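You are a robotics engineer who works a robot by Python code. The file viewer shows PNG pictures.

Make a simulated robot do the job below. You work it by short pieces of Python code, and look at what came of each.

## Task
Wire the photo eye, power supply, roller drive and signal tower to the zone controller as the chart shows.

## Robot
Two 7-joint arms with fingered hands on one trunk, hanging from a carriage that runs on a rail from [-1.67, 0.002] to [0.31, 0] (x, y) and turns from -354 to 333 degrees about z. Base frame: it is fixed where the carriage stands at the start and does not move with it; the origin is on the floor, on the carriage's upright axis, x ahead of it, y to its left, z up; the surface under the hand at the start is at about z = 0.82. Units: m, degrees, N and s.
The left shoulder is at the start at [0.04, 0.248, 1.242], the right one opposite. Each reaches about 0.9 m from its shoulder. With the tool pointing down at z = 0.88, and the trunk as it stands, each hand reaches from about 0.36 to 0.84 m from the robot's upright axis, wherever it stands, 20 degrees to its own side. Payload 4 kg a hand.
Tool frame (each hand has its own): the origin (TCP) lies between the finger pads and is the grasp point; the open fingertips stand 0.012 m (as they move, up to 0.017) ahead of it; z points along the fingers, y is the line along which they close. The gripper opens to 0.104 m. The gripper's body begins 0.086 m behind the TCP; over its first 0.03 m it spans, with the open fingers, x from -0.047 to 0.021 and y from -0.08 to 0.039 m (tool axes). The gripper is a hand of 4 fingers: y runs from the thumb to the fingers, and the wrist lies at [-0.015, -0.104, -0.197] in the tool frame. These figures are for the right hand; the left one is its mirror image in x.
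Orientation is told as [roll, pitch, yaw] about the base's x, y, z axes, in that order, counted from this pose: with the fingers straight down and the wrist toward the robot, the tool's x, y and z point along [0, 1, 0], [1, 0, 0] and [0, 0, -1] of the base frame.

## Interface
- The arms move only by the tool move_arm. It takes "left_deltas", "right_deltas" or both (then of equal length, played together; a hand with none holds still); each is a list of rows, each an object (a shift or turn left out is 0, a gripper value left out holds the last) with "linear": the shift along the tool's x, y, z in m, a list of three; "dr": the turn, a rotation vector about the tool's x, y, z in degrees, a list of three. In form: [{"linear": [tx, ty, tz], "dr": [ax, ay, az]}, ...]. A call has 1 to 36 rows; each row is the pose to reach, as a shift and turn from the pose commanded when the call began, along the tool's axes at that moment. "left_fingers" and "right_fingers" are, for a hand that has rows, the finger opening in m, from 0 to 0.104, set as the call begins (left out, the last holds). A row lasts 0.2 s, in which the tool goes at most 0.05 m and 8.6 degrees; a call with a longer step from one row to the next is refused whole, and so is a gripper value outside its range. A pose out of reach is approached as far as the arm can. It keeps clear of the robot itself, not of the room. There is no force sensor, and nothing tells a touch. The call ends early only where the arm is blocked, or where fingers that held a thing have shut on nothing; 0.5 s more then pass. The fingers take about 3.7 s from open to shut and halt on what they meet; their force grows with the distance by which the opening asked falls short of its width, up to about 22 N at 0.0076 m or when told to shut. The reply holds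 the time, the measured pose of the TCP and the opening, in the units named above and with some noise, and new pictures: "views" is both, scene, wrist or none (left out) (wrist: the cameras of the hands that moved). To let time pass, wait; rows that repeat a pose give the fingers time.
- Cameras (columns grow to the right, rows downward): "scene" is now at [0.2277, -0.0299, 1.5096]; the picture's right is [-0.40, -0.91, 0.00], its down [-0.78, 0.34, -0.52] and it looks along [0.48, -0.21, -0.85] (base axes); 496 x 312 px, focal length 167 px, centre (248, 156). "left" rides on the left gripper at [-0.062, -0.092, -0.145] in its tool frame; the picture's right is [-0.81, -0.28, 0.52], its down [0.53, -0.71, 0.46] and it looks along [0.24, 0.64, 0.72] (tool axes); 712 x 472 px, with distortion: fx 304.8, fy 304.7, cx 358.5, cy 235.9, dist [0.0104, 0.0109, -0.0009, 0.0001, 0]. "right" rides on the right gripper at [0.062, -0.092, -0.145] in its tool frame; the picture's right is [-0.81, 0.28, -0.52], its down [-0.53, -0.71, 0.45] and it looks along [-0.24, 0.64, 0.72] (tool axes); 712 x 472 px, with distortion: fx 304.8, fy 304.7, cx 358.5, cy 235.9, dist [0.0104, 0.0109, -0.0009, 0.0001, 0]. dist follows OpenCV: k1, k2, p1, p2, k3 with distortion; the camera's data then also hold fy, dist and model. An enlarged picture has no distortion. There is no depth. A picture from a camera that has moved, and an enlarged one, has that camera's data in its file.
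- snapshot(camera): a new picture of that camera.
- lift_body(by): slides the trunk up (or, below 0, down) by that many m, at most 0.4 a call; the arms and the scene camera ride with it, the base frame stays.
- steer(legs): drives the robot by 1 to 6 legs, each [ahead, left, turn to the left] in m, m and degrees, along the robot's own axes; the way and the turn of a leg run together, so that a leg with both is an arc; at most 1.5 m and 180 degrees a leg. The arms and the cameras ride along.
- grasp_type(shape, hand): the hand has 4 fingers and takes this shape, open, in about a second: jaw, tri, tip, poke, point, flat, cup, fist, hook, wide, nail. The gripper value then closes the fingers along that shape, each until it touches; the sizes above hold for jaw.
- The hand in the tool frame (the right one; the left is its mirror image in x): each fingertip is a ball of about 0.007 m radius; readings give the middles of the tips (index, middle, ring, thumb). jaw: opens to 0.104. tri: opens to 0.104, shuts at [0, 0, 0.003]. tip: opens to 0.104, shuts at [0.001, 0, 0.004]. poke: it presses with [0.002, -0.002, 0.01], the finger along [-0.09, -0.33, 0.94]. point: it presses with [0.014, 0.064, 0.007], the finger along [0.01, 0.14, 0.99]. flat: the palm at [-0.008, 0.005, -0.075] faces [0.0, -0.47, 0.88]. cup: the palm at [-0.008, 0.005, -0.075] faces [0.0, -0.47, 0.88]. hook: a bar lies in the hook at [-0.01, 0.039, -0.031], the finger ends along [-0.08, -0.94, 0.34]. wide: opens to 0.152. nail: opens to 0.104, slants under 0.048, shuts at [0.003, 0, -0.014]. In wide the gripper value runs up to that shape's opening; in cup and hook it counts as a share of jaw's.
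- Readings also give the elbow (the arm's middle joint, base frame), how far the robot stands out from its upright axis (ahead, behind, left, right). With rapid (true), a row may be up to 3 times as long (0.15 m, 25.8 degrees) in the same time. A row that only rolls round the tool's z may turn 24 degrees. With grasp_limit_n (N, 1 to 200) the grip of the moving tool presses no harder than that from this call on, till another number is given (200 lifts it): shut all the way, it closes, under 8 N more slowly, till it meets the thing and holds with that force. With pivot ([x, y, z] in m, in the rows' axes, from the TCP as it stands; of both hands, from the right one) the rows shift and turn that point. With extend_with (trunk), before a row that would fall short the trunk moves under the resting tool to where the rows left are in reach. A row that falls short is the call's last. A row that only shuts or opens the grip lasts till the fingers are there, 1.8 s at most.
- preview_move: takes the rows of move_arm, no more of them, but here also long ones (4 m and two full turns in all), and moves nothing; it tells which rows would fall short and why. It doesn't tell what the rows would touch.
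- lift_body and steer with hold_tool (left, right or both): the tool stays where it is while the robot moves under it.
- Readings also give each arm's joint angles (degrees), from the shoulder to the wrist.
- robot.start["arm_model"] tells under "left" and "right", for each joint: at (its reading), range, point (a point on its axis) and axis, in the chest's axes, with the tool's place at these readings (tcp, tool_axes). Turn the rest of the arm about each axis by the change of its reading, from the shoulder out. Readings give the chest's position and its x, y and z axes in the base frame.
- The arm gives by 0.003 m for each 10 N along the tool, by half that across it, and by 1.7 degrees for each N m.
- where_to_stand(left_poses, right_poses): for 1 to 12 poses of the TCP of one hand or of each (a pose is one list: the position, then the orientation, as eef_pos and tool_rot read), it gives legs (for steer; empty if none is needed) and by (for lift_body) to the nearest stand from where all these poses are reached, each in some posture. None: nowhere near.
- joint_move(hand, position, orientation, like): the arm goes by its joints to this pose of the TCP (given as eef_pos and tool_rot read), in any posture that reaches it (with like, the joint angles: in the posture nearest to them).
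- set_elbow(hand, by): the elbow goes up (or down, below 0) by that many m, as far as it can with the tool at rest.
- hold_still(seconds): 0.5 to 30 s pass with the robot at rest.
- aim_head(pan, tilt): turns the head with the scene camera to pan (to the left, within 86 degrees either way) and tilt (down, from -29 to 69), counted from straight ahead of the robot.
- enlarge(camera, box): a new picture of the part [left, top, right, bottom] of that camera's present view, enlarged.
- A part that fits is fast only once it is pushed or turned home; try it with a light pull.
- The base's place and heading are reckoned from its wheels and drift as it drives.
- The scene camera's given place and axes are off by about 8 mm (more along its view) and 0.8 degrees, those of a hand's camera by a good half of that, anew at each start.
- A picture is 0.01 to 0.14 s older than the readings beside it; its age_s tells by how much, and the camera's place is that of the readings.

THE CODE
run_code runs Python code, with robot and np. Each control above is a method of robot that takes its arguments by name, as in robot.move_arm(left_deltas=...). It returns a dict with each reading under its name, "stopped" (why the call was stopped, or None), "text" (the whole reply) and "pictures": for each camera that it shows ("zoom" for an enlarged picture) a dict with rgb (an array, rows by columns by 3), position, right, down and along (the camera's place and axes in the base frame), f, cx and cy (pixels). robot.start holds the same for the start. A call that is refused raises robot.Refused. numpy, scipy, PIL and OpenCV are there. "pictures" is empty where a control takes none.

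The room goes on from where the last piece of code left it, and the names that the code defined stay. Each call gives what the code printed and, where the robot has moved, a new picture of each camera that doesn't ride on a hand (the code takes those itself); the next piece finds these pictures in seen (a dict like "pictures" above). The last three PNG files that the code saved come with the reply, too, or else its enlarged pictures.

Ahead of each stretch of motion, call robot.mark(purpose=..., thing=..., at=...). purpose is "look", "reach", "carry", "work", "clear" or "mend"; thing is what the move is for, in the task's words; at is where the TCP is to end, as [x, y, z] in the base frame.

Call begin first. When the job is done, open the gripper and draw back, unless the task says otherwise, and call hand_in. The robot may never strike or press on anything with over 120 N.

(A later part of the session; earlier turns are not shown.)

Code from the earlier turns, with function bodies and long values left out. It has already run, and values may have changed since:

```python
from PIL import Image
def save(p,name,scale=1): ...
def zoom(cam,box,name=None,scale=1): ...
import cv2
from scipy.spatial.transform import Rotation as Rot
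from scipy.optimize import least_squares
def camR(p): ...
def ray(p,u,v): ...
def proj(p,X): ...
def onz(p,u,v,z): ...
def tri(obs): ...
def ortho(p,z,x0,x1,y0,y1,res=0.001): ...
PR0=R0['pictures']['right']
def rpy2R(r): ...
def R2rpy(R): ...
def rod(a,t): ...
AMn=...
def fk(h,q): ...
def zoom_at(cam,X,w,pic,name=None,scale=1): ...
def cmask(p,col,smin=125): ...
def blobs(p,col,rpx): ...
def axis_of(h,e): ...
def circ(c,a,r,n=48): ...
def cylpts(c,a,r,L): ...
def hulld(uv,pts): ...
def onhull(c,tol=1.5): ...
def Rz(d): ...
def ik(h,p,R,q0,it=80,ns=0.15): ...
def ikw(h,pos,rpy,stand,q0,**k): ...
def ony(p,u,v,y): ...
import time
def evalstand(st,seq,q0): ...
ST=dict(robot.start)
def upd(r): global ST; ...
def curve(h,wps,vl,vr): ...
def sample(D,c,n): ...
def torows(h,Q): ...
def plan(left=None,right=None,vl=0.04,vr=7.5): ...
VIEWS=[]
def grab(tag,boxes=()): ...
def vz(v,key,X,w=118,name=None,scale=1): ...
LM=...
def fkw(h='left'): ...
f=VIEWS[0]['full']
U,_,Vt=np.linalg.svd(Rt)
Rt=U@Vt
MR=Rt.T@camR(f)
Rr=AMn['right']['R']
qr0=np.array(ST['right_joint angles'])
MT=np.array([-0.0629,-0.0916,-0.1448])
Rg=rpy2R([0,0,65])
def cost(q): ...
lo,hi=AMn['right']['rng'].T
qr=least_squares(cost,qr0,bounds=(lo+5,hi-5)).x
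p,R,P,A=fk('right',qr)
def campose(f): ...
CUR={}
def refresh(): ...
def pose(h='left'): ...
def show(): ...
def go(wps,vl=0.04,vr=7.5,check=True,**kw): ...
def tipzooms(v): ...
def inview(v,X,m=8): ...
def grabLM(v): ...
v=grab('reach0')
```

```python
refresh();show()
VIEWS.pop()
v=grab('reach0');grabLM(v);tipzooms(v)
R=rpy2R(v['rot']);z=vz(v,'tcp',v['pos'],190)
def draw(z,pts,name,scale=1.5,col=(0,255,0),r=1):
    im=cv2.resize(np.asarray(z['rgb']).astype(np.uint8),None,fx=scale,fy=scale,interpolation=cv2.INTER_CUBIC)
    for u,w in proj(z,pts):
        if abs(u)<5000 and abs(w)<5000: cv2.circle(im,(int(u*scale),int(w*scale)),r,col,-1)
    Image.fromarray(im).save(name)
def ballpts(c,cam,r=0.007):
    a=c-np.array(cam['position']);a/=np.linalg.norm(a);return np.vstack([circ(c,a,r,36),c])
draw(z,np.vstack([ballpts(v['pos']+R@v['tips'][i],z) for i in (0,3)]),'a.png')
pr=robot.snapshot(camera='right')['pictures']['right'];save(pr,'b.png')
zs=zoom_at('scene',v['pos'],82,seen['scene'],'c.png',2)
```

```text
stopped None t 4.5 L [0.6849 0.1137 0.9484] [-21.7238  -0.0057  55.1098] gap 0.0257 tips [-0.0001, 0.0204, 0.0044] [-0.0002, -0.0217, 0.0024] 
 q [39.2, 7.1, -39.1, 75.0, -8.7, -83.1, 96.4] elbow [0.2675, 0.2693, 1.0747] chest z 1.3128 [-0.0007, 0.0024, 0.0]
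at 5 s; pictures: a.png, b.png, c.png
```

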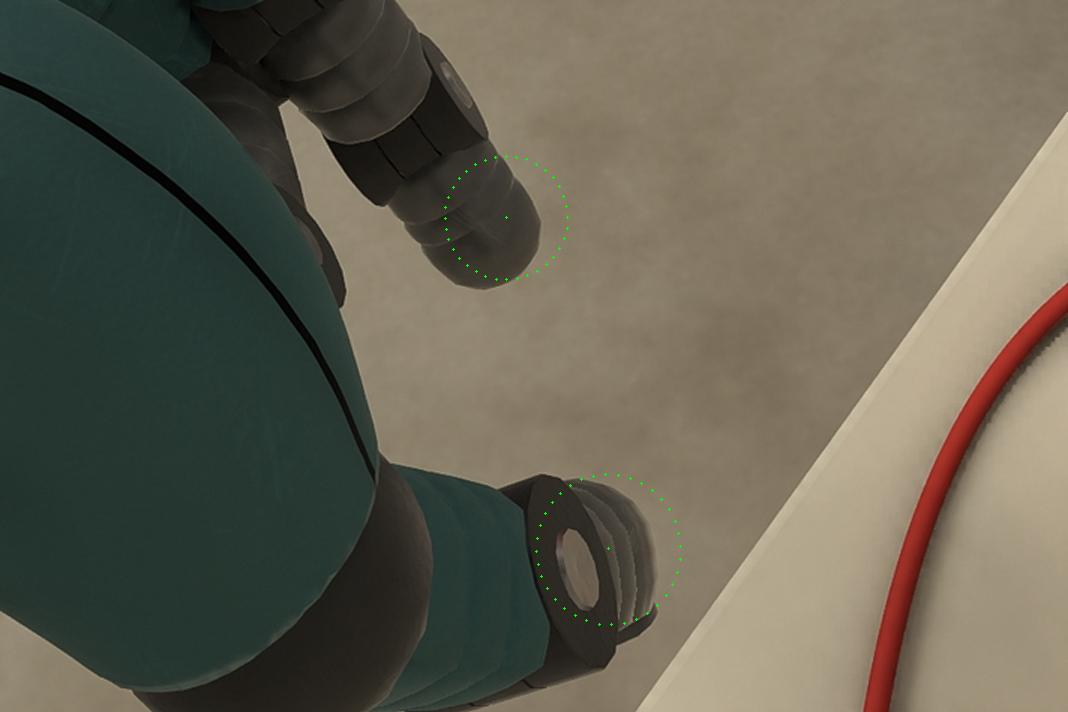

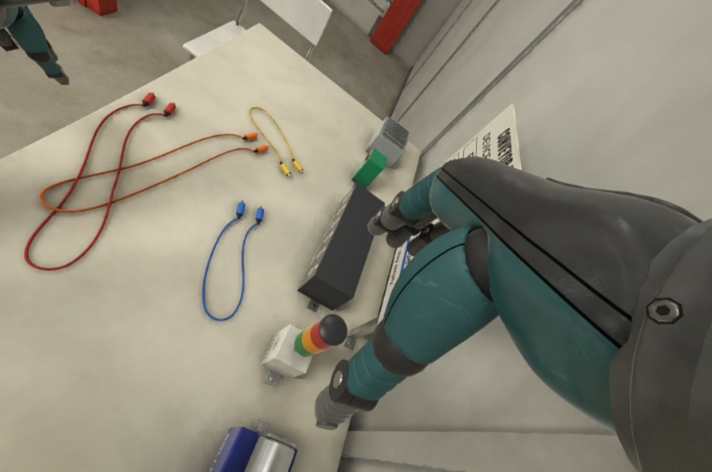

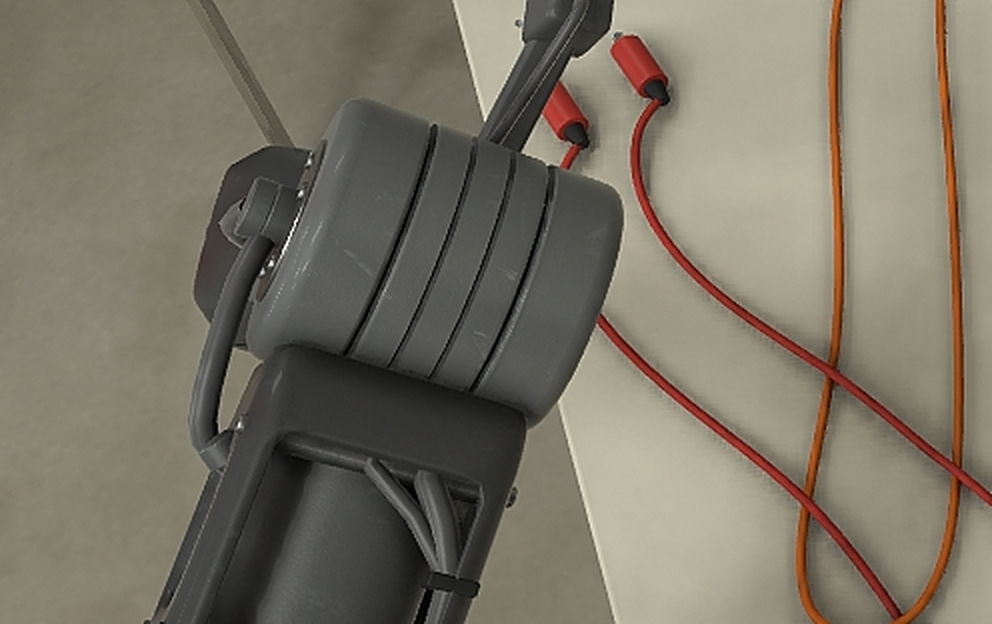

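```python
zr=zoom('right',[0,10,130,96],'a.png',1.3)
def cost(q):
    p,R,P,A=fk('right',q);U,_,Vt=np.linalg.svd(Rg@R.T)
    return np.r_[3*Rot.from_matrix(U@Vt).as_rotvec(),30*max(0,np.hypot(*P[3][:2])-0.455),30*max(0,np.hypot(*P[5][:2])-0.43),1*(p[2]+0.08),10*max(0,p[1]+0.13),0.004*(q-qr0)]
qr=least_squares(cost,qr0,bounds=(lo+5,hi-5)).x
p,R,P,A=fk('right',qr);print(qr.round(1),p+[0,0,1.312],R2rpy(R),P[3],P[5],np.hypot(*P[3][:2]),np.hypot(*P[5][:2]))
assert np.hypot(*P[3][:2])<0.46 and np.hypot(*P[5][:2])<0.44
tp=(p+[0,0,1.312]).round(3).tolist()
robot.mark(purpose='clear',thing='right hand, in from the wall before the turn',at=tp)
r=upd(robot.joint_move(hand='right',position=tp,orientation=R2rpy(R).round(1).tolist(),like=qr.round(1).tolist()))
print(r['text']);refresh();show()
zoom('scene',[265,30,350,130],'b.png',2)
```

```text
[  0.5 139.4  21.1 139.  155.7 -31.8 -28.8] [ 0.3376 -0.1262  1.2419] [-0.7992  1.0793 63.9657] [ 0.0664 -0.451   0.2539] [ 0.3044 -0.2221  0.1294] 0.4558274947534418 0.37682843115778253
time_s: 6.3
left_eef_pos: [0.6865, 0.112, 0.9493]
left_tool_rot: [-21.8, 0.0, 55.0]
left_finger_gap: 0.0257
left_shape: tip
left_fingertips: [[-0.0001, 0.0204, 0.0044], [0.0089, -0.004, -0.0475], [0.0245, -0.0066, -0.0556], [-0.0002, -0.0217, 0.0024]]
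left_joint angles: [39.3, 7.1, -39.2, 75.1, -8.7, -83.2, 96.3]
left_elbow: [0.2675, 0.2693, 1.0747]
right_eef_pos: [0.338, -0.1264, 1.2424]
right_tool_rot: [-0.8, 1.1, 64.0]
right_finger_gap: 0.1037
right_shape: jaw
right_fingertips: [[0.0057, 0.0577, 0.0029], [-0.0108, 0.0598, 0.0038], [-0.0278, 0.0589, 0.0004], [-0.0007, -0.059, 0.0017]]
right_joint angles: [-5.4, 130.5, 28.0, 138.9, 139.8, -36.8, -14.9]
right_elbow: [0.0874, -0.4849, 1.529]
trunk travel left (down, up): [-0.434, 0.329]
robot x, y, heading: [-0.0007, 0.0024, 0.0]
stands out: [0.713, 0.094, 0.347, 0.564]
chest position: [0.0, 0.0004, 1.3115]
chest axes: [[1.0, 0.0, 0.0], [0.0, 1.0, 0.0], [0.0, 0.0, 1.0]]
head pan, tilt: [-23.8, 58.4]
stopped None t 6.3 L [0.6847 0.1135 0.9487] [-21.7134  -0.0567  55.0332] gap 0.0257 tips [-0.0001, 0.0204, 0.0044] [-0.0002, -0.0217, 0.0024] 
 q [39.3, 7.1, -39.2, 75.1, -8.7, -83.2, 96.3] elbow [0.2675, 0.2693, 1.0747] chest z 1.3115 [-0.0007, 0.0024, 0.0]
at 6 s; pictures: scene, a.png, b.png
```

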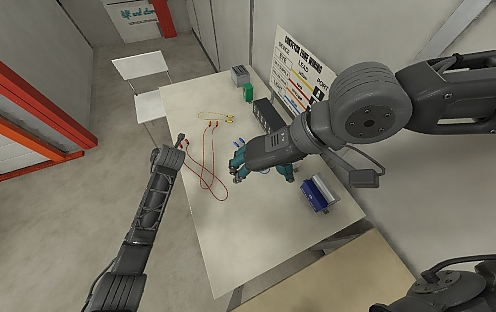

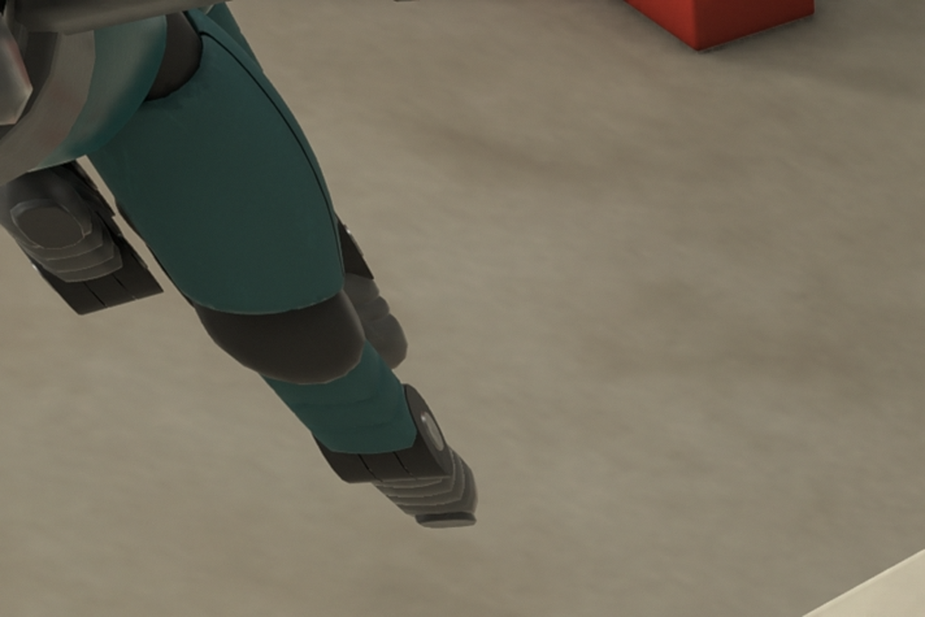

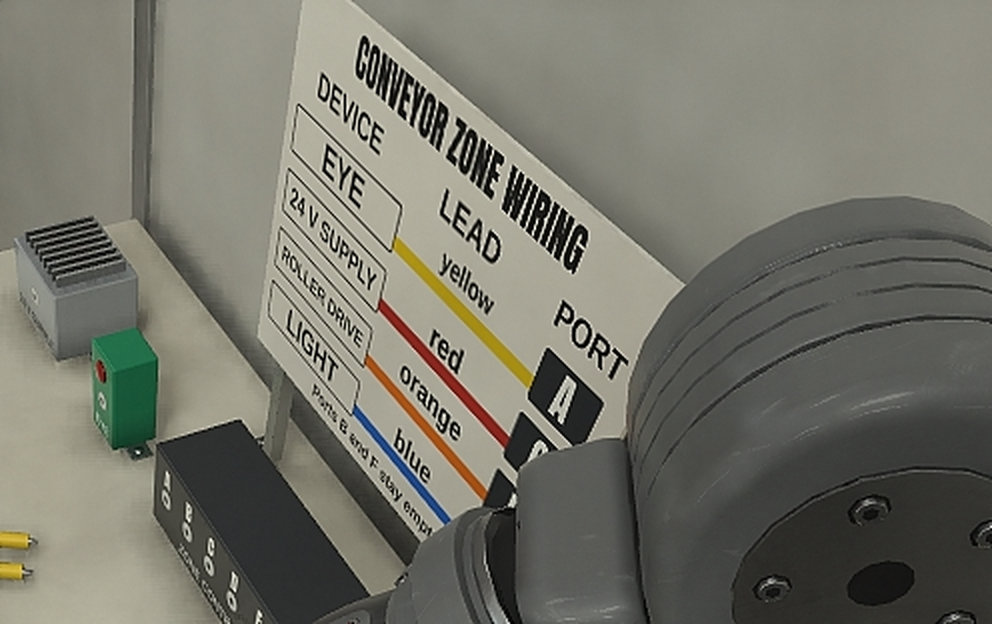

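```python
print(fkw())
LOG=[]
def log(tag): LOG.append(dict(tag=tag,cam=pose(),read=(np.array(ST['left_eef_pos']),np.array(ST['left_tool_rot'])),fk=fkw(),q=ST['left_joint angles']));print(' read',*LOG[-1]['read'],'fk',*LOG[-1]['fk'])
log('reach0')
robot.mark(purpose='reach',thing='blue lead (signal tower)',at=[0.733,-0.229,0.83])
r=upd(robot.steer(legs=[[0,0,-25]]));refresh();show();log('turn1');print(ST['stands out'],ST['right_elbow'])
assert not r['stopped']
r=upd(robot.steer(legs=[[0,0,-53]],hold_tool='left'));refresh();show();log('turn2');print(r['text'])
STAND=1
```

```text
(array([0.6865, 0.1119, 0.9489]), array([-21.8393,  -0.1389,  54.9094]))
 read [0.6865 0.112  0.9493] [-21.8   0.   55. ] fk [0.6865 0.1119 0.9489] [-21.8393  -0.1389  54.9094]
stopped None t 8.1 L [ 0.6684 -0.1892  0.9477] [-21.7799  -0.0885  29.9076] gap 0.0257 tips [-0.0001, 0.0204, 0.0044] [-0.0002, -0.0217, 0.0024] 
 q [39.3, 7.1, -39.2, 75.1, -8.7, -83.3, 96.3] elbow [0.3526, 0.1309, 1.077] chest z 1.3115 [-0.0018, -0.0032, -25.0]
 read [ 0.6688 -0.1898  0.9494] [-21.7  -0.2  29.9] fk [ 0.669  -0.1893  0.9488] [-21.7573  -0.1331  29.875 ]
[0.713, 0.094, 0.347, 0.563] [-0.125, -0.4759, 1.5285]
stopped None t 15.9 L [ 0.6695 -0.1849  0.9488] [-21.5394  -0.0195  30.1136] gap 0.0257 tips [-0.0001, 0.0204, 0.0044] [-0.0002, -0.0217, 0.0024] 
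 q [-34.6, 38.2, 31.0, 121.9, 6.1, -90.4, 110.9] elbow [0.4344, 0.1751, 1.0973] chest z 1.3114 [0.0012, -0.0017, -77.6]
 read [ 0.6696 -0.1853  0.9489] [-21.6   0.   30.1] fk [ 0.6703 -0.187   0.9494] [-21.6839   0.0391  30.143 ]
time_s: 15.9
left_eef_pos: [0.6696, -0.1853, 0.9489]
left_tool_rot: [-21.6, 0.0, 30.1]
left_finger_gap: 0.0257
left_shape: tip
left_fingertips: [[-0.0001, 0.0204, 0.0044], [0.0089, -0.004, -0.0475], [0.0245, -0.0066, -0.0556], [-0.0002, -0.0217, 0.0024]]
left_joint angles: [-34.6, 38.2, 31.0, 121.9, 6.1, -90.4, 110.9]
left_elbow: [0.4344, 0.1751, 1.0973]
right_eef_pos: [-0.051, -0.3562, 1.2425]
right_tool_rot: [-0.7, 1.2, -13.9]
right_finger_gap: 0.1037
right_shape: jaw
right_fingertips: [[0.0057, 0.0577, 0.0029], [-0.0108, 0.0598, 0.0038], [-0.0278, 0.0589, 0.0004], [-0.0007, -0.059, 0.0017]]
right_joint angles: [-5.3, 130.5, 28.2, 138.9, 139.9, -36.9, -14.8]
right_elbow: [-0.4554, -0.1875, 1.53]
trunk travel left (down, up): [-0.433, 0.33]
robot x, y, heading: [0.0012, -0.0017, -77.6]
stands out: [0.401, 0.141, 0.659, 0.564]
chest position: [0.0001, -0.0011, 1.3114]
chest axes: [[0.2108, -0.9775, -0.0002], [0.9775, 0.2108, 0.0], [0.0, -0.0002, 1.0]]
head pan, tilt: [-23.8, 58.4]
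at 16 s; pictures: scene
```

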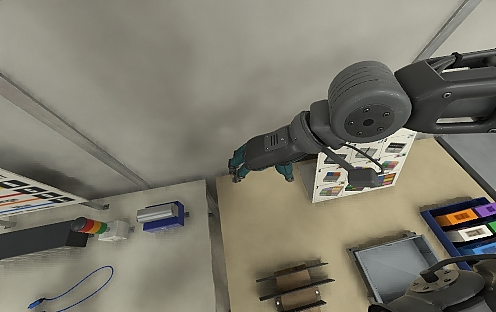

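```python
def fuse():
    c=campose(CUR['full']);k=fkw();rd=(np.array(ST['left_eef_pos']),np.array(ST['left_tool_rot']))
    return (c[0]+k[0]+rd[0])/3,(c[1]+k[1]+rd[1])/3
def refresh():
    CUR['full']=robot.snapshot(camera='left')['pictures']['left'];CUR['pose']=fuse()
VIEWS[0]['pos']=np.array([0.5212,0.05,1.108]);VIEWS[1]['pos']=np.array([0.5210,0.05,1.177])
l=LOG[0];VIEWS[2]['pos']=(l['cam'][0]+l['read'][0]+l['fk'][0])/3;VIEWS[2]['rot']=(l['cam'][1]+l['read'][1]+l['fk'][1])/3
robot.mark(purpose='look',thing='chart and zone controller',at=[0.67,-0.185,0.949])
r=upd(robot.aim_head(pan=62,tilt=45));refresh();show()
PS=r['pictures']['scene'];print(PS['position'])
LM.update({'A':[0.893,-0.385,0.863],'B':[0.848,-0.385,0.863],'C':[0.803,-0.385,0.863],'D':[0.758,-0.385,0.863],'E':[0.713,-0.385,0.863],'F':[0.668,-0.385,0.863],'eye':[1.055,-0.385,0.863],'sup':[1.24,-0.385,0.863],'light':[0.51,-0.385,0.863],'roll':[0.325,-0.385,0.863]})
v=grab('s1a');grabLM(v);save(v['full'],'a.png');print(v['z'].keys())
zoom_at('scene',[0.8,-0.52,1.05],140,PS,'b.png',2)
PR=robot.snapshot(camera='right')['pictures']['right'];save(PR,'c.png')
```

```text
stopped None t 17.9 L [ 0.6697 -0.1861  0.9489] [-21.6289   0.0144  30.0968] gap 0.0257 tips [-0.0001, 0.0204, 0.0044] [-0.0002, -0.0217, 0.0024] 
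 q [-34.6, 38.2, 30.9, 121.9, 6.1, -90.4, 110.9] elbow [0.4344, 0.1751, 1.0973] chest z 1.3114 [0.0012, -0.0017, -77.6]
[ 0.1191 -0.1807  1.5979]
dict_keys(['Y1', 'Y2', 'B1', 'B2', 'O1', 'O2', 'R1', 'R2', 'A', 'B', 'C', 'D', 'E', 'eye', 'sup'])
at 18 s; pictures: scene, a.png, b.png, c.png
```

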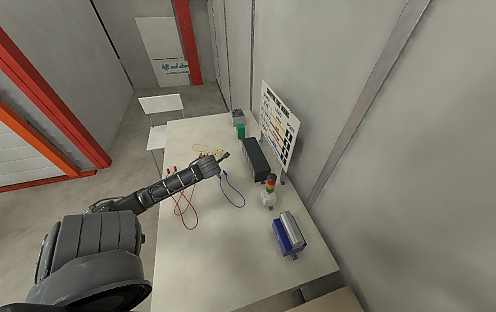

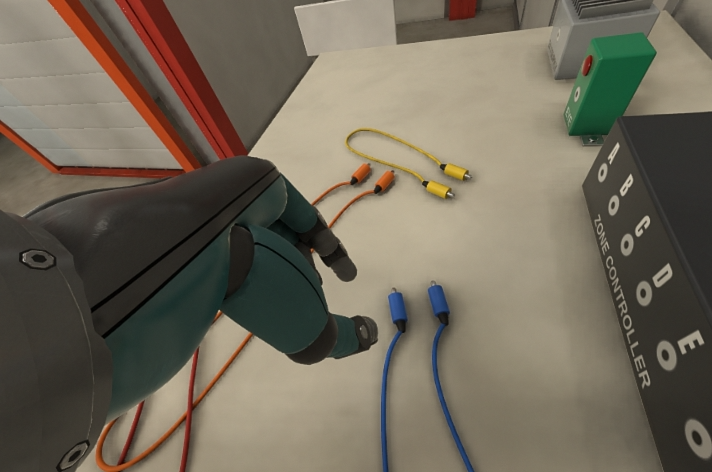

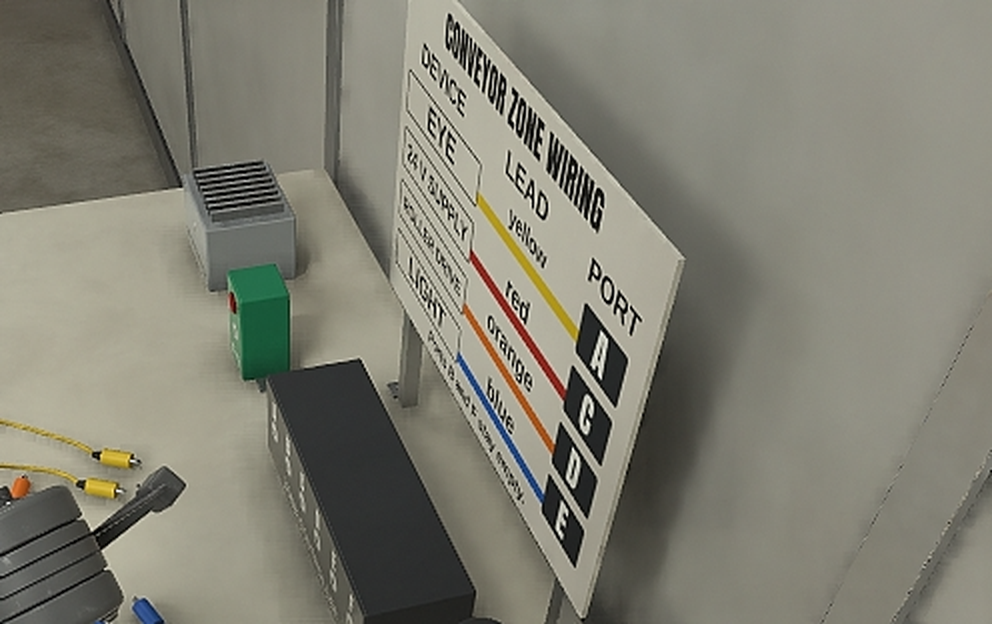

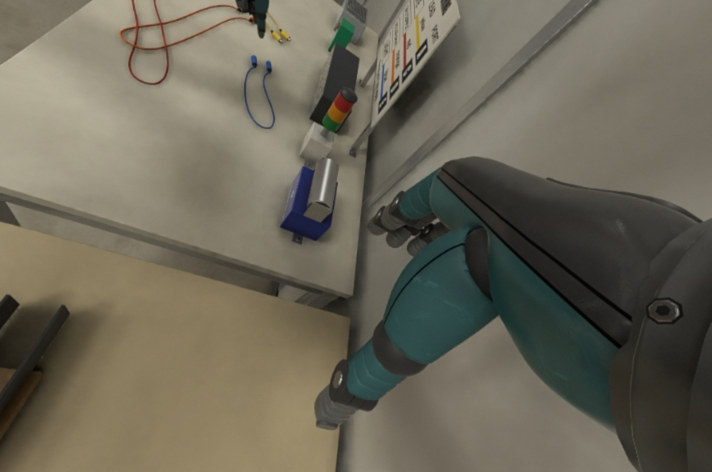

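```python
vz(v,'F',[0.675,-0.385,0.863])
save(v['z']['E'],'a.png');save(v['z']['B2'],'b.png');save(v['z']['eye'],'c.png')
```

```text
at 18 s; pictures: a.png, b.png, c.png
```

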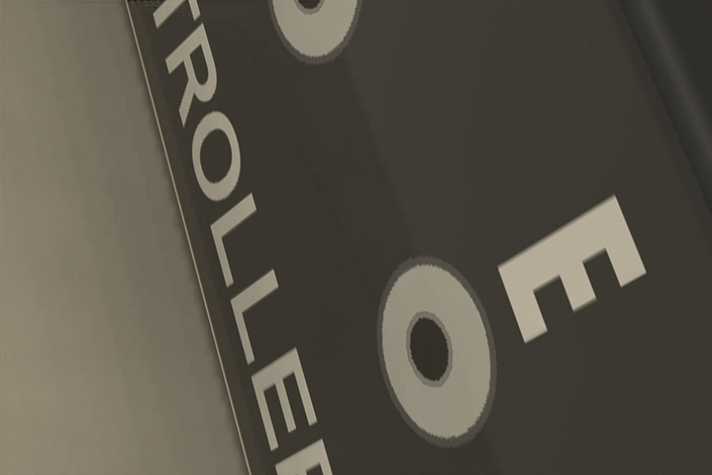

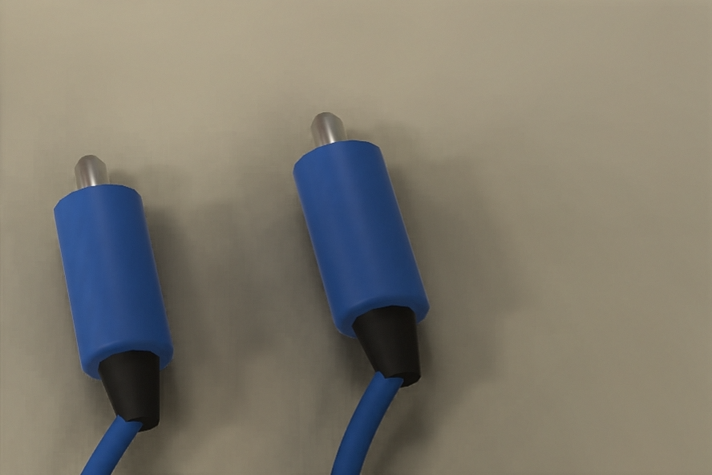

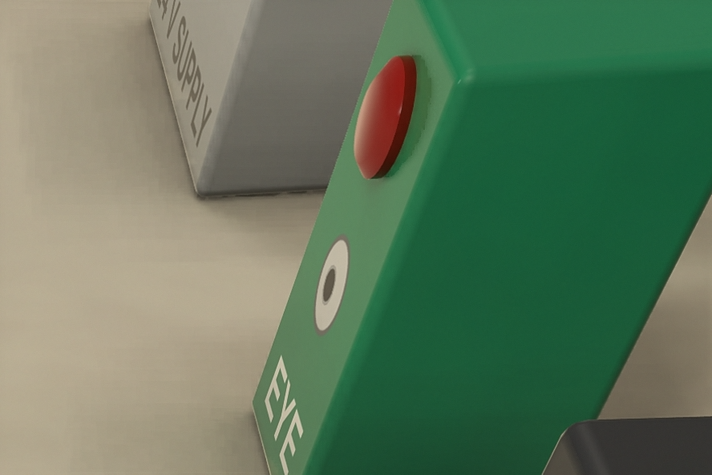

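```python
from scipy.ndimage import map_coordinates
CAL=dict(dt=np.zeros(3),dr=np.zeros(3),r=0.0075,L=0.028,rr=0.009,zt=0.818,b=0.0)
def corr(z,pos,R,dt=None,dr=None):
    dt=CAL['dt'] if dt is None else dt;dr=CAL['dr'] if dr is None else dr
    C=R@Rot.from_rotvec(dr).as_matrix()@MR
    return {**z,'position':pos+R@(MT+dt),'right':C[:,0],'down':C[:,1],'along':C[:,2]}
def vc(v,k): return corr(v['full'] if k=='full' else v['z'][k],v['pos'],rpy2R(v['rot']))
COL={'Y':'yellow','B':'blue','O':'orange','R':'red'}
HEAD={'Y1':-119,'Y2':-119,'B1':19.6,'B2':19.6,'O1':-21,'O2':-21,'R1':13,'R2':13}
def conepts(c,a): return np.vstack([circ(c-a*0.014,a,0.0062),circ(c-a*0.024,a,0.004)])
def pinpts(c,a,g=0.0006): return np.vstack([circ(c+a*0.014,a,0.0025+g),circ(c+a*0.0215,a,0.0025+g),circ(c+a*(0.024+g),a,0.001+g)])
def plugcontour(p,col,X,a,hull=True):
    d=np.linalg.norm(X-p['position']);rpx=0.0075*p['f']/d;uv=proj(p,X)[0]
    cs=[c for c in blobs(p,col,rpx*1.25) if len(c)>4*rpx]
    if not cs: return None
    c=min(cs,key=lambda c:np.linalg.norm(c.mean(0)-uv))
    if np.linalg.norm(c.mean(0)-uv)>2.6*rpx: return None
    H,W=p['rgb'].shape[:2]
    if hull: c=onhull(c,2.0)
    return c[(c[:,0]>3)&(c[:,0]<W-3)&(c[:,1]>3)&(c[:,1]<H-3)]
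def clean(p,c,X,a):
    return c[(hulld(proj(p,conepts(X,a)),c)>2)&(hulld(proj(p,pinpts(X,a)),c)>1)]
def plugobs(p,k,X=None,h=None):
    X=np.array(LM[k] if X is None else X,float);h=HEAD[k] if h is None else h
    c0=plugcontour(p,COL[k[0]],X,axis_of(h,0))
    if c0 is None or len(c0)<40: return None
    X=onz(p,*c0.mean(0),X[2]);x=np.r_[X,h/1000];c=c0
    for i in range(3):
        r=least_squares(lambda x:np.r_[hulld(proj(p,cylpts(x[:3],axis_of(x[3]*1000,0),CAL['r'],CAL['L'])),c),(x[2]-X[2])/0.003],x,loss='soft_l1',x_scale=0.001);x=r.x
        c=clean(p,c0,x[:3],axis_of(x[3]*1000,0))
    res=hulld(proj(p,cylpts(x[:3],axis_of(x[3]*1000,0),CAL['r'],CAL['L'])),c)
    return c[np.abs(res)<3]
NY=np.array([0,1.,0])
def ringobs(p,X,search=0.02,mask=None,dbg=False):
    # rectify onto the face plane, find the ring by a template, then its outer edge by radial search
    X=np.array(X,float);res=0.0001;n=int((search+0.013)/res);g=np.arange(-n,n+1)*res
    gx,gz=np.meshgrid(g,g);uv=proj(p,X+np.stack([gx.ravel(),0*gx.ravel(),gz.ravel()],1))-0.5
    G=np.asarray(p['rgb']).astype(np.float32).min(2)
    im=cv2.remap(G,uv[:,0].reshape(gx.shape).astype(np.float32),uv[:,1].reshape(gx.shape).astype(np.float32),cv2.INTER_CUBIC,borderMode=cv2.BORDER_REPLICATE)
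    m=int(0.0105/res);t=np.arange(-m,m+1)*res;rr=np.hypot(*np.meshgrid(t,t));R_=CAL['rr']
    Tm=np.zeros(rr.shape,np.float32);a=(rr>0.45*R_)&(rr<0.97*R_);b=rr<0.3*R_;c=(rr>1.01*R_)&(rr<1.09*R_)
    Tm[a]=1/a.sum();Tm[b]=-0.5/b.sum();Tm[c]=-0.5/c.sum()
    sc=cv2.matchTemplate(im,Tm,cv2.TM_CCORR);i,j=np.unravel_index(sc.argmax(),sc.shape);c=np.array([j+m,i+m],float)
    if sc.max()<15: return None
    ims=cv2.GaussianBlur(im,(0,0),1.5);th=np.linspace(0,2*np.pi,90,endpoint=False);rs=np.arange(0.8*R_/res,1.18*R_/res,0.25)
    for it in range(2):
        P=c+rs[None,:,None]*np.stack([np.cos(th),np.sin(th)],1)[:,None,:]
        pr=map_coordinates(ims,[P[...,1],P[...,0]],order=3);gr=-np.gradient(pr,axis=1);k=gr.argmax(1);E=P[np.arange(90),k];st=gr.max(1)
        ok=st>0.25*np.median(st)
        f=least_squares(lambda x:np.linalg.norm(E[ok]-x[:2],axis=1)-x[2],np.r_[c,R_/res],loss='cauchy');c=f.x[:2]
    ok&=np.abs(np.linalg.norm(E-c,axis=1)-f.x[2])<3.5
    W=X+np.stack([(E[ok,0]-n)*res,0*E[ok,0],(E[ok,1]-n)*res],1);uv=proj(p,W)
    H,Wd=G.shape;uv=uv[(uv[:,0]>3)&(uv[:,0]<Wd-3)&(uv[:,1]>3)&(uv[:,1]<H-3)]
    if dbg: print(' ring',X+np.array([c[0]-n,0,c[1]-n])*res,'r',round(f.x[2]*res,5),len(uv),'score',round(float(sc.max())))
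    return uv if len(uv)>35 else None
SOCK=['A','B','C','D','E','F','eye','sup','light','roll']
for v in VIEWS[:2]:
    v['z']['A']=v['z']['B']=v['z']['AB'];v['z']['C']=v['z']['D']=v['z']['CD']
VIEWS[1]['z']['sup']=VIEWS[1]['z']['eye']
def extract(v,search=0.02):
    v['obs']={}
    for k in v['z']:
        if k in HEAD: o=plugobs(vc(v,k),k)
        elif k in SOCK: print(k,end='');o=ringobs(vc(v,k),LM[k],search,dbg=True)
        else: continue
        if o is not None: v['obs'][k]=o
    print(v['tag'],{k:len(o) for k,o in v['obs'].items()})
for v in VIEWS: extract(v)
save(VIEWS[1]['z']['index'],'a.png',1.5);save(VIEWS[1]['z']['thumb'],'b.png',1.5);save(VIEWS[2]['z']['index'],'c.png',1.5)
```

```text
A ring [ 0.892  -0.385   0.8552] r 0.00931 90 score 74
B ring [ 0.8454 -0.385   0.8553] r 0.00931 90 score 79
C ring [ 0.7986 -0.385   0.8553] r 0.00932 90 score 82
D ring [ 0.7519 -0.385   0.8554] r 0.00931 90 score 75
start {'Y1': 223, 'Y2': 233, 'B1': 264, 'B2': 271, 'O1': 149, 'O2': 152, 'R1': 122, 'R2': 122, 'A': 90, 'B': 90, 'C': 90, 'D': 90}
eye ring [ 1.0481 -0.385   0.8564] r 0.00906 90 score 83
A ring [ 0.8915 -0.385   0.8565] r 0.00927 90 score 85
B ring [ 0.8449 -0.385   0.8565] r 0.00928 90 score 90
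C ring [ 0.7982 -0.385   0.8565] r 0.00929 90 score 89
D ring [ 0.7515 -0.385   0.8564] r 0.00929 90 score 87
sup ring [ 1.2395 -0.385   0.8565] r 0.00928 90 score 65
lifted {'Y1': 203, 'Y2': 213, 'B1': 231, 'B2': 245, 'O1': 144, 'O2': 150, 'R1': 117, 'R2': 119, 'eye': 90, 'A': 90, 'B': 90, 'C': 90, 'D': 90, 'sup': 90}
reach0 {'R1': 309, 'R2': 329}
A ring [ 0.8959 -0.385   0.8508] r 0.00951 90 score 66
B ring [ 0.8482 -0.385   0.8506] r 0.00952 90 score 58
C ring [ 0.8003 -0.385   0.8503] r 0.00955 90 score 60
D ring [ 0.7523 -0.385   0.85  ] r 0.00957 90 score 58
E ring [ 0.704  -0.385   0.8498] r 0.00959 90 score 57
eye ring [ 1.0554 -0.385   0.8515] r 0.00922 90 score 63
sup ring [ 1.2489 -0.385   0.8525] r 0.00942 77 score 43
F ring [ 0.6557 -0.385   0.8495] r 0.00962 48 score 43
s1a {'Y1': 278, 'Y2': 282, 'B1': 369, 'B2': 370, 'O1': 188, 'O2': 199, 'A': 90, 'B': 90, 'C': 90, 'D': 90, 'E': 90, 'eye': 90, 'sup': 77, 'F': 48}
at 18 s; pictures: a.png, b.png, c.png
```

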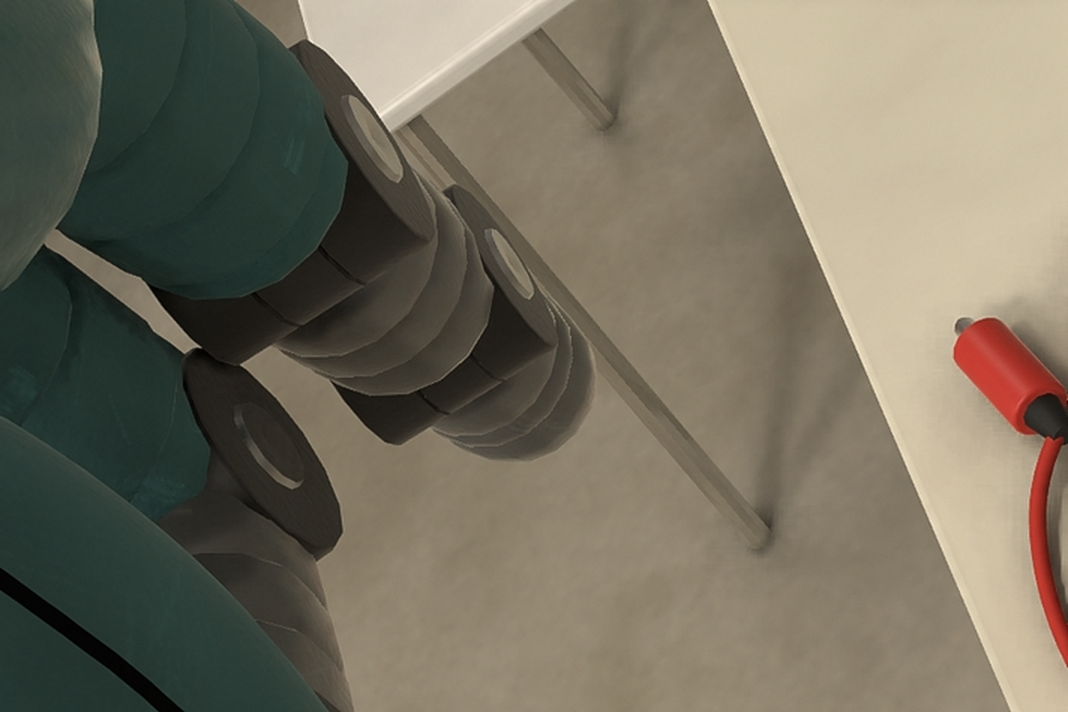

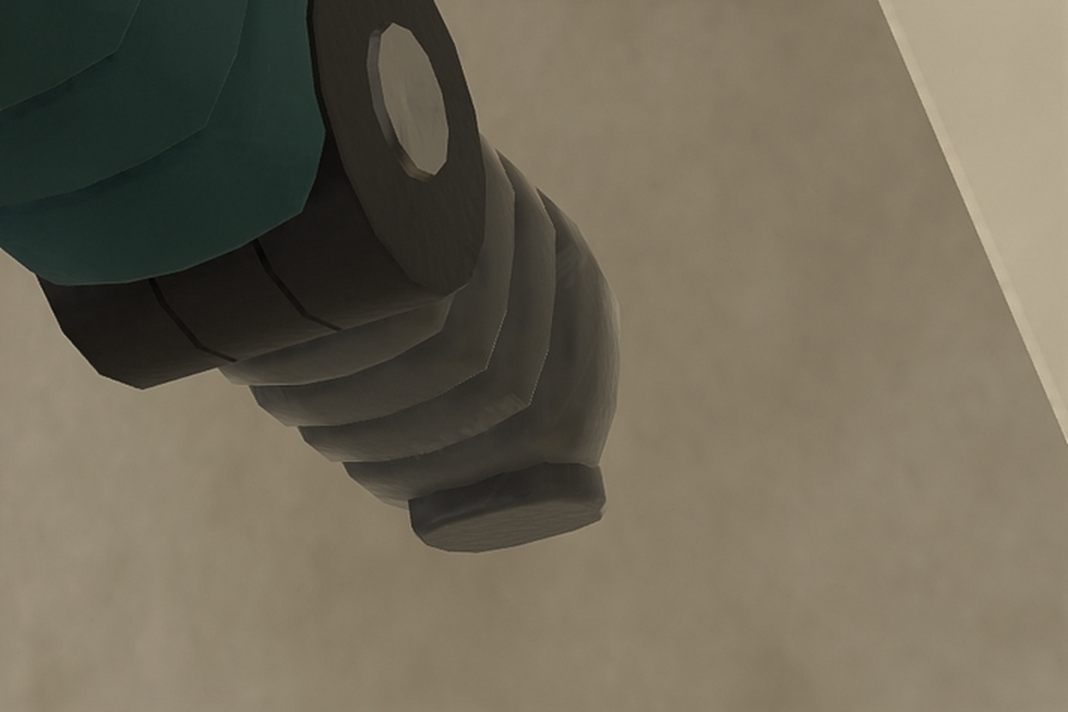

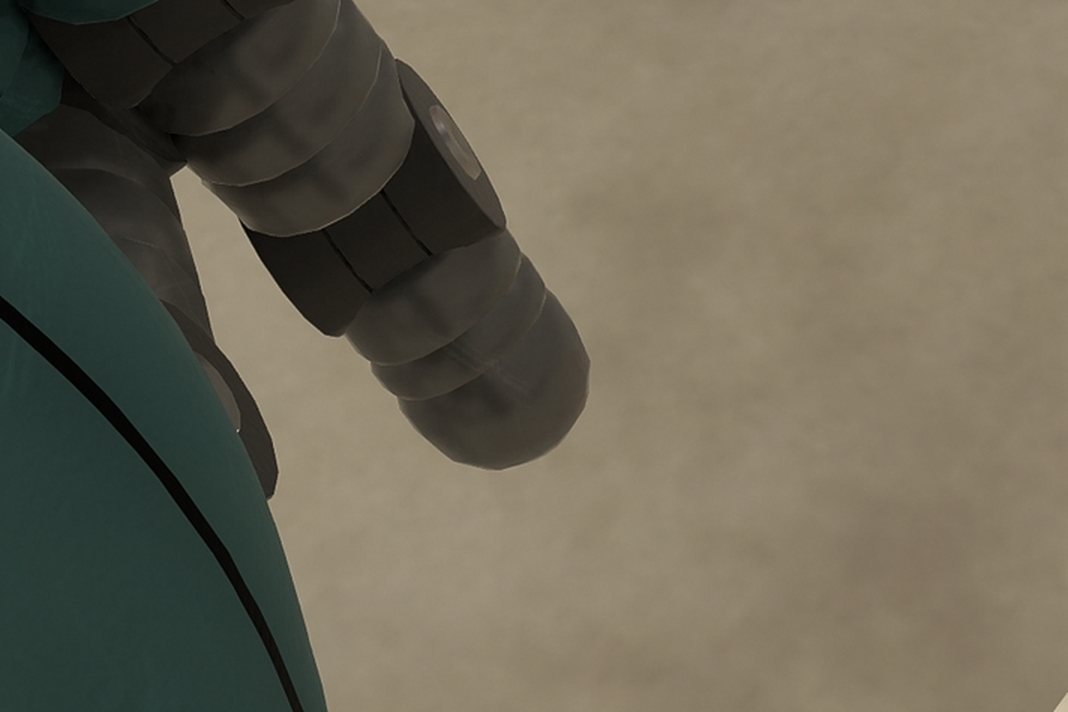

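```python
VIEWS[1]['tipobs']={'index':(340,251,3),'thumb':(330,257,8)};VIEWS[2]['tipobs']={'index':(330,250,2.5)}
def rays(p,uv):
    d=np.c_[(uv[:,0]-p['cx'])/p['f'],(uv[:,1]-p['cy'])/p['f'],np.ones(len(uv))]@camR(p).T;return d
def ringres(p,uv,X,r,n=NY):
    d=rays(p,uv);o=np.array(p['position']);W=o+d*(((X-o)@n)/(d@n))[:,None];e=W-X;l=np.linalg.norm(e,axis=1);e/=l[:,None]
    a=proj(p,X+e*r);t=proj(p,X+e*r+np.cross(n,e)*1e-4)-a;t/=np.linalg.norm(t,axis=1)[:,None]
    return (uv-a)[:,0]*t[:,1]-(uv-a)[:,1]*t[:,0]
def sub(c,n=32): return c[np.linspace(0,len(c)-1,min(n,len(c))).astype(int)]
SOFF={};CAL['yaw']=0.0
from scipy.sparse import lil_matrix
def bundle(views,ref,verbose=True):
    views=[v for v in views if v.get('obs') or v.get('tipobs')]
    idx={};x0=[]
    def add(k,val): val=np.atleast_1d(val);idx[k]=np.arange(len(x0),len(x0)+len(val));x0.extend(val)
    for k in ('dt','dr','r','L','rr','zt','b','yaw'): add(k,CAL[k])
    for s in {v['stand'] for v in views}: add(('s',s),np.zeros(4))
    keys=sorted({k for v in views for k in v['obs']})
    for k in keys: add(k+'_',LM[k] if k in SOCK else [LM[k][0],LM[k][1],np.radians(HEAD[k])])
    for i,v in enumerate(views): add(('v',i),np.zeros(6))
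    x0=np.array(x0,float);blocks=[]
    def cam(i,k,x):
        v=views[i];s=x[idx['s',v['stand']]];d=x[idx['v',i]];Rs=Rz(np.degrees(s[3]))
        return corr(v['z'][k],Rs@(v['pos']+d[:3])+s[:3],Rs@Rot.from_rotvec(d[3:]).as_matrix()@rpy2R(v['rot']),x[idx['dt']],x[idx['dr']])
    blocks.append((['dt','dr','b','yaw'],lambda x:np.r_[x[idx['dt']]/0.004,x[idx['dr']]/0.007,x[idx['b']]/1.0,x[idx['yaw']]/0.01]))
    for s in {v['stand'] for v in views}: blocks.append(([('s',s)],lambda x,s=s:x[idx['s',s]]/(np.array([0.004,0.003,0.0005,0.012]) if s!=ref else 1e-5)))
    for i,v in enumerate(views):
        blocks.append(([('v',i)],lambda x,i=i:x[idx['v',i]]/np.array([.0006]*3+[.0012]*3)))
        base=['dt','dr',('s',v['stand']),('v',i)]
        for k,c in v['obs'].items():
            c=sub(c)
            if k in SOCK: blocks.append((base+[k+'_','rr','yaw'],lambda x,i=i,k=k,c=c:ringres(cam(i,k,x),c,x[idx[k+'_']],x[idx['rr']][0],Rz(np.degrees(x[idx['yaw']][0]))@NY)/(1.5 if len(k)==1 else 3)))
            else:
                def f(x,i=i,k=k,c=c):
                    q=x[idx[k+'_']];r=x[idx['r']][0]
                    return (hulld(proj(cam(i,k,x),cylpts(np.array([q[0],q[1],x[idx['zt']][0]+r]),axis_of(np.degrees(q[2]),0),r,x[idx['L']][0])),c)-x[idx['b']][0])/2
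                blocks.append((base+[k+'_','r','L','zt','b'],f))
        for k,(u,w,s) in v.get('tipobs',{}).items():
            blocks.append((['dt','dr'],lambda x,v=v,k=k,u=u,w=w,s=s:(proj(corr(v['z'][k],np.zeros(3),np.eye(3),x[idx['dt']],x[idx['dr']]),v['tips'][0 if k=='index' else 3])[0]-[u,w])/s))
    x=x0.copy()
    for it in range(7):
        H=np.eye(len(x))*1e-3;g=np.zeros(len(x));cost=0
        for ks,f in blocks:
            ii=np.concatenate([idx[k] for k in ks]);r=f(x);J=np.zeros((len(r),len(ii)))
            for a,j in enumerate(ii):
                y=x.copy();y[j]+=1e-6;J[:,a]=(f(y)-r)/1e-6
            H[np.ix_(ii,ii)]+=J.T@J;g[ii]+=J.T@r;cost+=r@r
        dx=np.linalg.solve(H,-g);x+=dx
        if np.abs(np.delete(dx,idx['b'])).max()<5e-5:break
    sd=np.sqrt(np.diag(np.linalg.inv(H)));print('cost',round(cost,1),'it',it)
    for k in ('dt','dr'): CAL[k]=x[idx[k]];print(k,CAL[k],'+-',sd[idx[k]])
    for k in ('r','L','rr','zt','b','yaw'): CAL[k]=float(x[idx[k]][0]);print(k,round(CAL[k],5),'+-',sd[idx[k]][0].round(5),end='; ')
    print()
    for s in {v['stand'] for v in views}: SOFF[s]=x[idx['s',s]];print('stand',s,SOFF[s])
    for k in keys:
        q=x[idx[k+'_']]
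        if k in SOCK: LM[k]=q.copy()
        else: LM[k]=np.array([q[0],q[1],CAL['zt']+CAL['r']]);HEAD[k]=np.degrees(q[2])
        if verbose: print(k,LM[k],round(HEAD.get(k,0),1),sd[idx[k+'_']])
    for i,v in enumerate(views):
        v['d']=x[idx['v',i]]
        if verbose or i>=len(views)-3: print(v['tag'],v['d'])
bundle(VIEWS,1)
```

```text
code25:7: RuntimeWarning: invalid value encountered in divide
  a=proj(p,X+e*r);t=proj(p,X+e*r+np.cross(n,e)*1e-4)-a;t/=np.linalg.norm(t,axis=1)[:,None]
Traceback (most recent call last):
  File "code25", line 44, in bundle
    ii=np.concatenate([idx[k] for k in ks]);r=f(x);J=np.zeros((len(r),len(ii)))
                                              ~^^^
  File "code25", line 36, in f
    return (hulld(proj(cam(i,k,x),cylpts(np.array([q[0],q[1],x[idx['zt']][0]+r]),axis_of(np.degrees(q[2]),0),r,x[idx['L']][0])),c)-x[idx['b']][0])/2
                  ~~~~^^^^^^^^^^^^^^^^^^^^^^^^^^^^^^^^^^^^^^^^^^^^^^^^^^^^^^^^^^^^^^^^^^^^^^^^^^^^^^^^^^^^^^^^^^^^^^^^^^^^^^^^^
  File "code5", line 17, in proj
    X=np.atleast_2d(X); c=(X-np.array(p['position']))@camR(p)
                                                      ~~~~^^^
  File "code5", line 8, in camR
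    U,_,Vt=np.linalg.svd(M); return U@Vt
           ~~~~~~~~~~~~~^^^
numpy.linalg.LinAlgError: SVD did not converge
at 18 s; pictures: none, as the robot has not moved
```

```python
def centre(v,k):
    p=vc(v,k);c=v['obs'][k];m=(c.max(0)+c.min(0))/2
    if k in SOCK:
        X=ony(p,*m,LM[k][1]);x=least_squares(lambda x:ringres(p,c,np.array([x[0],X[1],x[1]]),x[2]),[X[0],X[2],CAL['rr']],x_scale=0.001).x
        return proj(p,[x[0],X[1],x[1]])[0]
    X=onz(p,*m,LM[k][2]);x=least_squares(lambda x:np.r_[hulld(proj(p,cylpts(x[:3],axis_of(x[3]*1000,0),CAL['r'],CAL['L'])),c),(x[2]-X[2])/0.003],np.r_[X,HEAD[k]/1000],x_scale=0.001).x
    return proj(p,x[:3])[0]
def bundle(views,ref,verbose=True):
    views=[v for v in views if v.get('obs') or v.get('tipobs')]
    idx={};x0=[]
    def add(k,val): val=np.atleast_1d(val);idx[k]=np.arange(len(x0),len(x0)+len(val));x0.extend(val)
    for k in ('dt','dr','r','L','rr','zt','b','yaw'): add(k,CAL[k])
    for s in {v['stand'] for v in views}: add(('s',s),np.zeros(4))
    keys=sorted({k for v in views for k in v['obs']})
    for k in keys: add(k+'_',LM[k] if k in SOCK else [LM[k][0],LM[k][1],np.radians(HEAD[k])])
    for i,v in enumerate(views): add(('v',i),np.zeros(6))
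    x0=np.array(x0,float);blocks=[];b1=[];b2=[]
    def cam(i,k,x):
        v=views[i];s=x[idx['s',v['stand']]];d=x[idx['v',i]];Rs=Rz(np.degrees(s[3]))
        return corr(v['z'][k],Rs@(v['pos']+d[:3])+s[:3],Rs@Rot.from_rotvec(d[3:]).as_matrix()@rpy2R(v['rot']),x[idx['dt']],x[idx['dr']])
    blocks.append((['dt','dr','b','yaw'],lambda x:np.r_[x[idx['dt']]/0.004,x[idx['dr']]/0.007,x[idx['b']]/1.0,x[idx['yaw']]/0.01]))
    for s in {v['stand'] for v in views}: blocks.append(([('s',s)],lambda x,s=s:x[idx['s',s]]/(np.array([0.004,0.003,0.0005,0.012]) if s!=ref else 1e-5)))
    for i,v in enumerate(views):
        blocks.append(([('v',i)],lambda x,i=i:x[idx['v',i]]/np.array([.0006]*3+[.0012]*3)))
        base=['dt','dr',('s',v['stand']),('v',i)]
        for k,c in v['obs'].items():
            c=sub(c);m=v.setdefault('cen',{}).get(k)
            if m is None: m=v['cen'][k]=centre(v,k)
            if k in SOCK:
                b1.append((base+[k+'_'],lambda x,i=i,k=k,m=m:(proj(cam(i,k,x),x[idx[k+'_']])[0]-m)/1))
                b2.append((base+[k+'_','rr','yaw'],lambda x,i=i,k=k,c=c:ringres(cam(i,k,x),c,x[idx[k+'_']],x[idx['rr']][0],Rz(np.degrees(x[idx['yaw']][0]))@NY)/(1.5 if len(k)==1 else 3)))
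            else:
                b1.append((base+[k+'_','zt'],lambda x,i=i,k=k,m=m:(proj(cam(i,k,x),np.r_[x[idx[k+'_']][:2],x[idx['zt']]+CAL['r']])[0]-m)/1))
                def f(x,i=i,k=k,c=c):
                    q=x[idx[k+'_']];r=x[idx['r']][0]
                    return (hulld(proj(cam(i,k,x),cylpts(np.array([q[0],q[1],x[idx['zt']][0]+r]),axis_of(np.degrees(q[2]),0),r,x[idx['L']][0])),c)-x[idx['b']][0])/2
                b2.append((base+[k+'_','r','L','zt','b'],f))
        for k,(u,w,s) in v.get('tipobs',{}).items():
            blocks.append((['dt','dr'],lambda x,v=v,k=k,u=u,w=w,s=s:(proj(corr(v['z'][k],np.zeros(3),np.eye(3),x[idx['dt']],x[idx['dr']]),v['tips'][0 if k=='index' else 3])[0]-[u,w])/s))
    x=x0.copy()
    for it in range(9):
        H=np.eye(len(x))*(1e4 if it<3 else 1e-3);g=np.zeros(len(x));cost=0
        for ks,f in blocks+(b1 if it<3 else b2):
            ii=np.concatenate([idx[k] for k in ks]);r=f(x);J=np.zeros((len(r),len(ii)))
            for a,j in enumerate(ii):
                y=x.copy();y[j]+=1e-6;J[:,a]=(f(y)-r)/1e-6
            H[np.ix_(ii,ii)]+=J.T@J;g[ii]+=J.T@r;cost+=r@r
        dx=np.linalg.solve(H,-g);x+=dx
        if it>=3 and np.abs(np.delete(dx,idx['b'])).max()<1e-4:break
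    sd=np.sqrt(np.diag(np.linalg.inv(H)));print('cost',round(cost,1),'it',it)
    for k in ('dt','dr'): CAL[k]=x[idx[k]];print(k,CAL[k],'+-',sd[idx[k]])
    for k in ('r','L','rr','zt','b','yaw'): CAL[k]=float(x[idx[k]][0]);print(k,round(CAL[k],5),'+-',sd[idx[k]][0].round(5),end='; ')
    print()
    for s in {v['stand'] for v in views}: SOFF[s]=x[idx['s',s]];print('stand',s,SOFF[s])
    for k in keys:
        q=x[idx[k+'_']]
        if k in SOCK: LM[k]=q.copy()
        else: LM[k]=np.array([q[0],q[1],CAL['zt']+CAL['r']]);HEAD[k]=np.degrees(q[2])
        if verbose: print(k,LM[k],round(HEAD.get(k,0),1),sd[idx[k+'_']])
    for i,v in enumerate(views):
        v['d']=x[idx['v',i]]
        if verbose or i>=len(views)-3: print(v['tag'],v['d'])
t0=time.time();bundle(VIEWS,1);print(time.time()-t0)
```

```text
cost 117.2 it 6
dt [-0.0032 -0.0003  0.0007] +- [0.0005 0.0007 0.0008]
dr [-0.0035  0.     -0.0026] +- [0.0014 0.0017 0.0029]
r 0.00722 +- 7e-05; L 0.02827 +- 0.00033; rr 0.00917 +- 4e-05; zt 0.81753 +- 0.00165; b 0.8273 +- 0.27583; yaw -0.0049 +- 0.00387; 
stand 0 [-0.0003  0.0022 -0.0001 -0.0019]
stand 1 [ 0. -0.  0.  0.]
A [ 0.8853 -0.3801  0.863 ] 0 [0.0019 0.0011 0.0016]
B [ 0.8395 -0.3802  0.8629] 0 [0.0017 0.0011 0.0016]
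B1 [ 0.7226 -0.1942  0.8248] 19.8 [0.001  0.0007 0.0067]
B2 [ 0.7364 -0.2324  0.8248] 19.6 [0.0011 0.0007 0.0066]
C [ 0.7934 -0.3802  0.8628] 0 [0.0016 0.0011 0.0016]
D [ 0.7475 -0.3803  0.8626] 0 [0.0014 0.0011 0.0017]
E [ 0.7013 -0.3804  0.8624] 0 [0.0013 0.0012 0.0019]
F [ 0.6547 -0.3794  0.864 ] 0 [0.0014 0.0017 0.0026]
O1 [ 0.923  -0.107   0.8248] -21.1 [0.0015 0.0012 0.0093]
O2 [ 0.9078 -0.1452  0.8248] -21.2 [0.0015 0.0011 0.0086]
R1 [0.8409 0.0862 0.8248] 13.1 [0.0013 0.0015 0.0073]
R2 [0.8499 0.0474 0.8248] 13.1 [0.0013 0.0014 0.007 ]
Y1 [ 0.93   -0.2385  0.8248] -119.0 [0.0017 0.001  0.0114]
Y2 [ 0.8951 -0.2189  0.8248] -119.2 [0.0015 0.001  0.0104]
eye [ 1.04   -0.3802  0.863 ] 0 [0.0026 0.0014 0.0017]
sup [ 1.2287 -0.3801  0.8634] 0 [0.0037 0.0018 0.0018]
start [-0.0002  0.0003  0.0001 -0.0007 -0.0003  0.0003]
lifted [-0.0002  0.0003 -0.0004  0.0011  0.0011  0.0003]
reach0 [ 0.0004 -0.0006  0.0002 -0.0003 -0.0003 -0.0003]
s1a [ 0.     -0.0001  0.0001  0.0006 -0.0008  0.0003]
5.230161666870117
at 18 s; pictures: none, as the robot has not moved
```

```python
TILT=-22.0;G=np.array([0,-0.0005,0.0034])
def grasp_pose(k,up=0.0,back=0.0,side=0.0,tilt=None):
    a=axis_of(HEAD[k],0);rpy=np.array([TILT if tilt is None else tilt,0,HEAD[k]+90]);R=rpy2R(rpy)
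    P=np.array([LM[k][0],LM[k][1],CAL['zt']+0.0086+up])-a*(0.002+back)+R[:,1]*side
    return P-R@G,rpy
robot.mark(purpose='reach',thing='blue lead, first plug',at=grasp_pose('B2')[0].round(3).tolist())
w=grasp_pose('B2',0.035,0.022);print(w)
go([w],left_fingers=0.024);log('preB2')
v=grab('preB2');grabLM(v);save(v['full'],'a.png');print(v['z'].keys())
z=vz(v,'tcp',(v['pos']+LM['B2'])/2,190)
def plugmodel(c,a): return np.vstack([circ(c+a*CAL['L']/2,a,CAL['r'],24),circ(c-a*CAL['L']/2,a,CAL['r'],24),c+a*0.024])
draw(vc(v,'tcp'),np.vstack([plugmodel(LM[k],axis_of(HEAD[k],0)) for k in ('B1','B2')]+[ballpts(v['pos']+rpy2R(v['rot'])@v['tips'][i],vc(v,'tcp')) for i in (0,3)]),'b.png')
```

```text
(array([ 0.7124, -0.2404,  0.8643]), array([-22.    ,   0.    , 109.5764]))
stopped None t 20.7 L [ 0.713  -0.2403  0.8646] [-21.6608   0.0738 109.4113] gap 0.0227 tips [0.0, 0.019, 0.0041] [0.0001, -0.0198, 0.0026] 
 q [31.2, 17.0, 34.5, 56.9, -42.5, -112.9, 148.3] elbow [0.3986, -0.1402, 1.0622] chest z 1.31 [0.0012, -0.0017, -77.6]
 read [ 0.7128 -0.2399  0.8649] [-21.7   0.1 109.4] fk [ 0.7136 -0.2407  0.8643] [-21.7094   0.0225 109.4052]
dict_keys(['Y2', 'B1', 'B2', 'O1', 'O2', 'R1', 'R2'])
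at 21 s; pictures: scene, a.png, b.png
```

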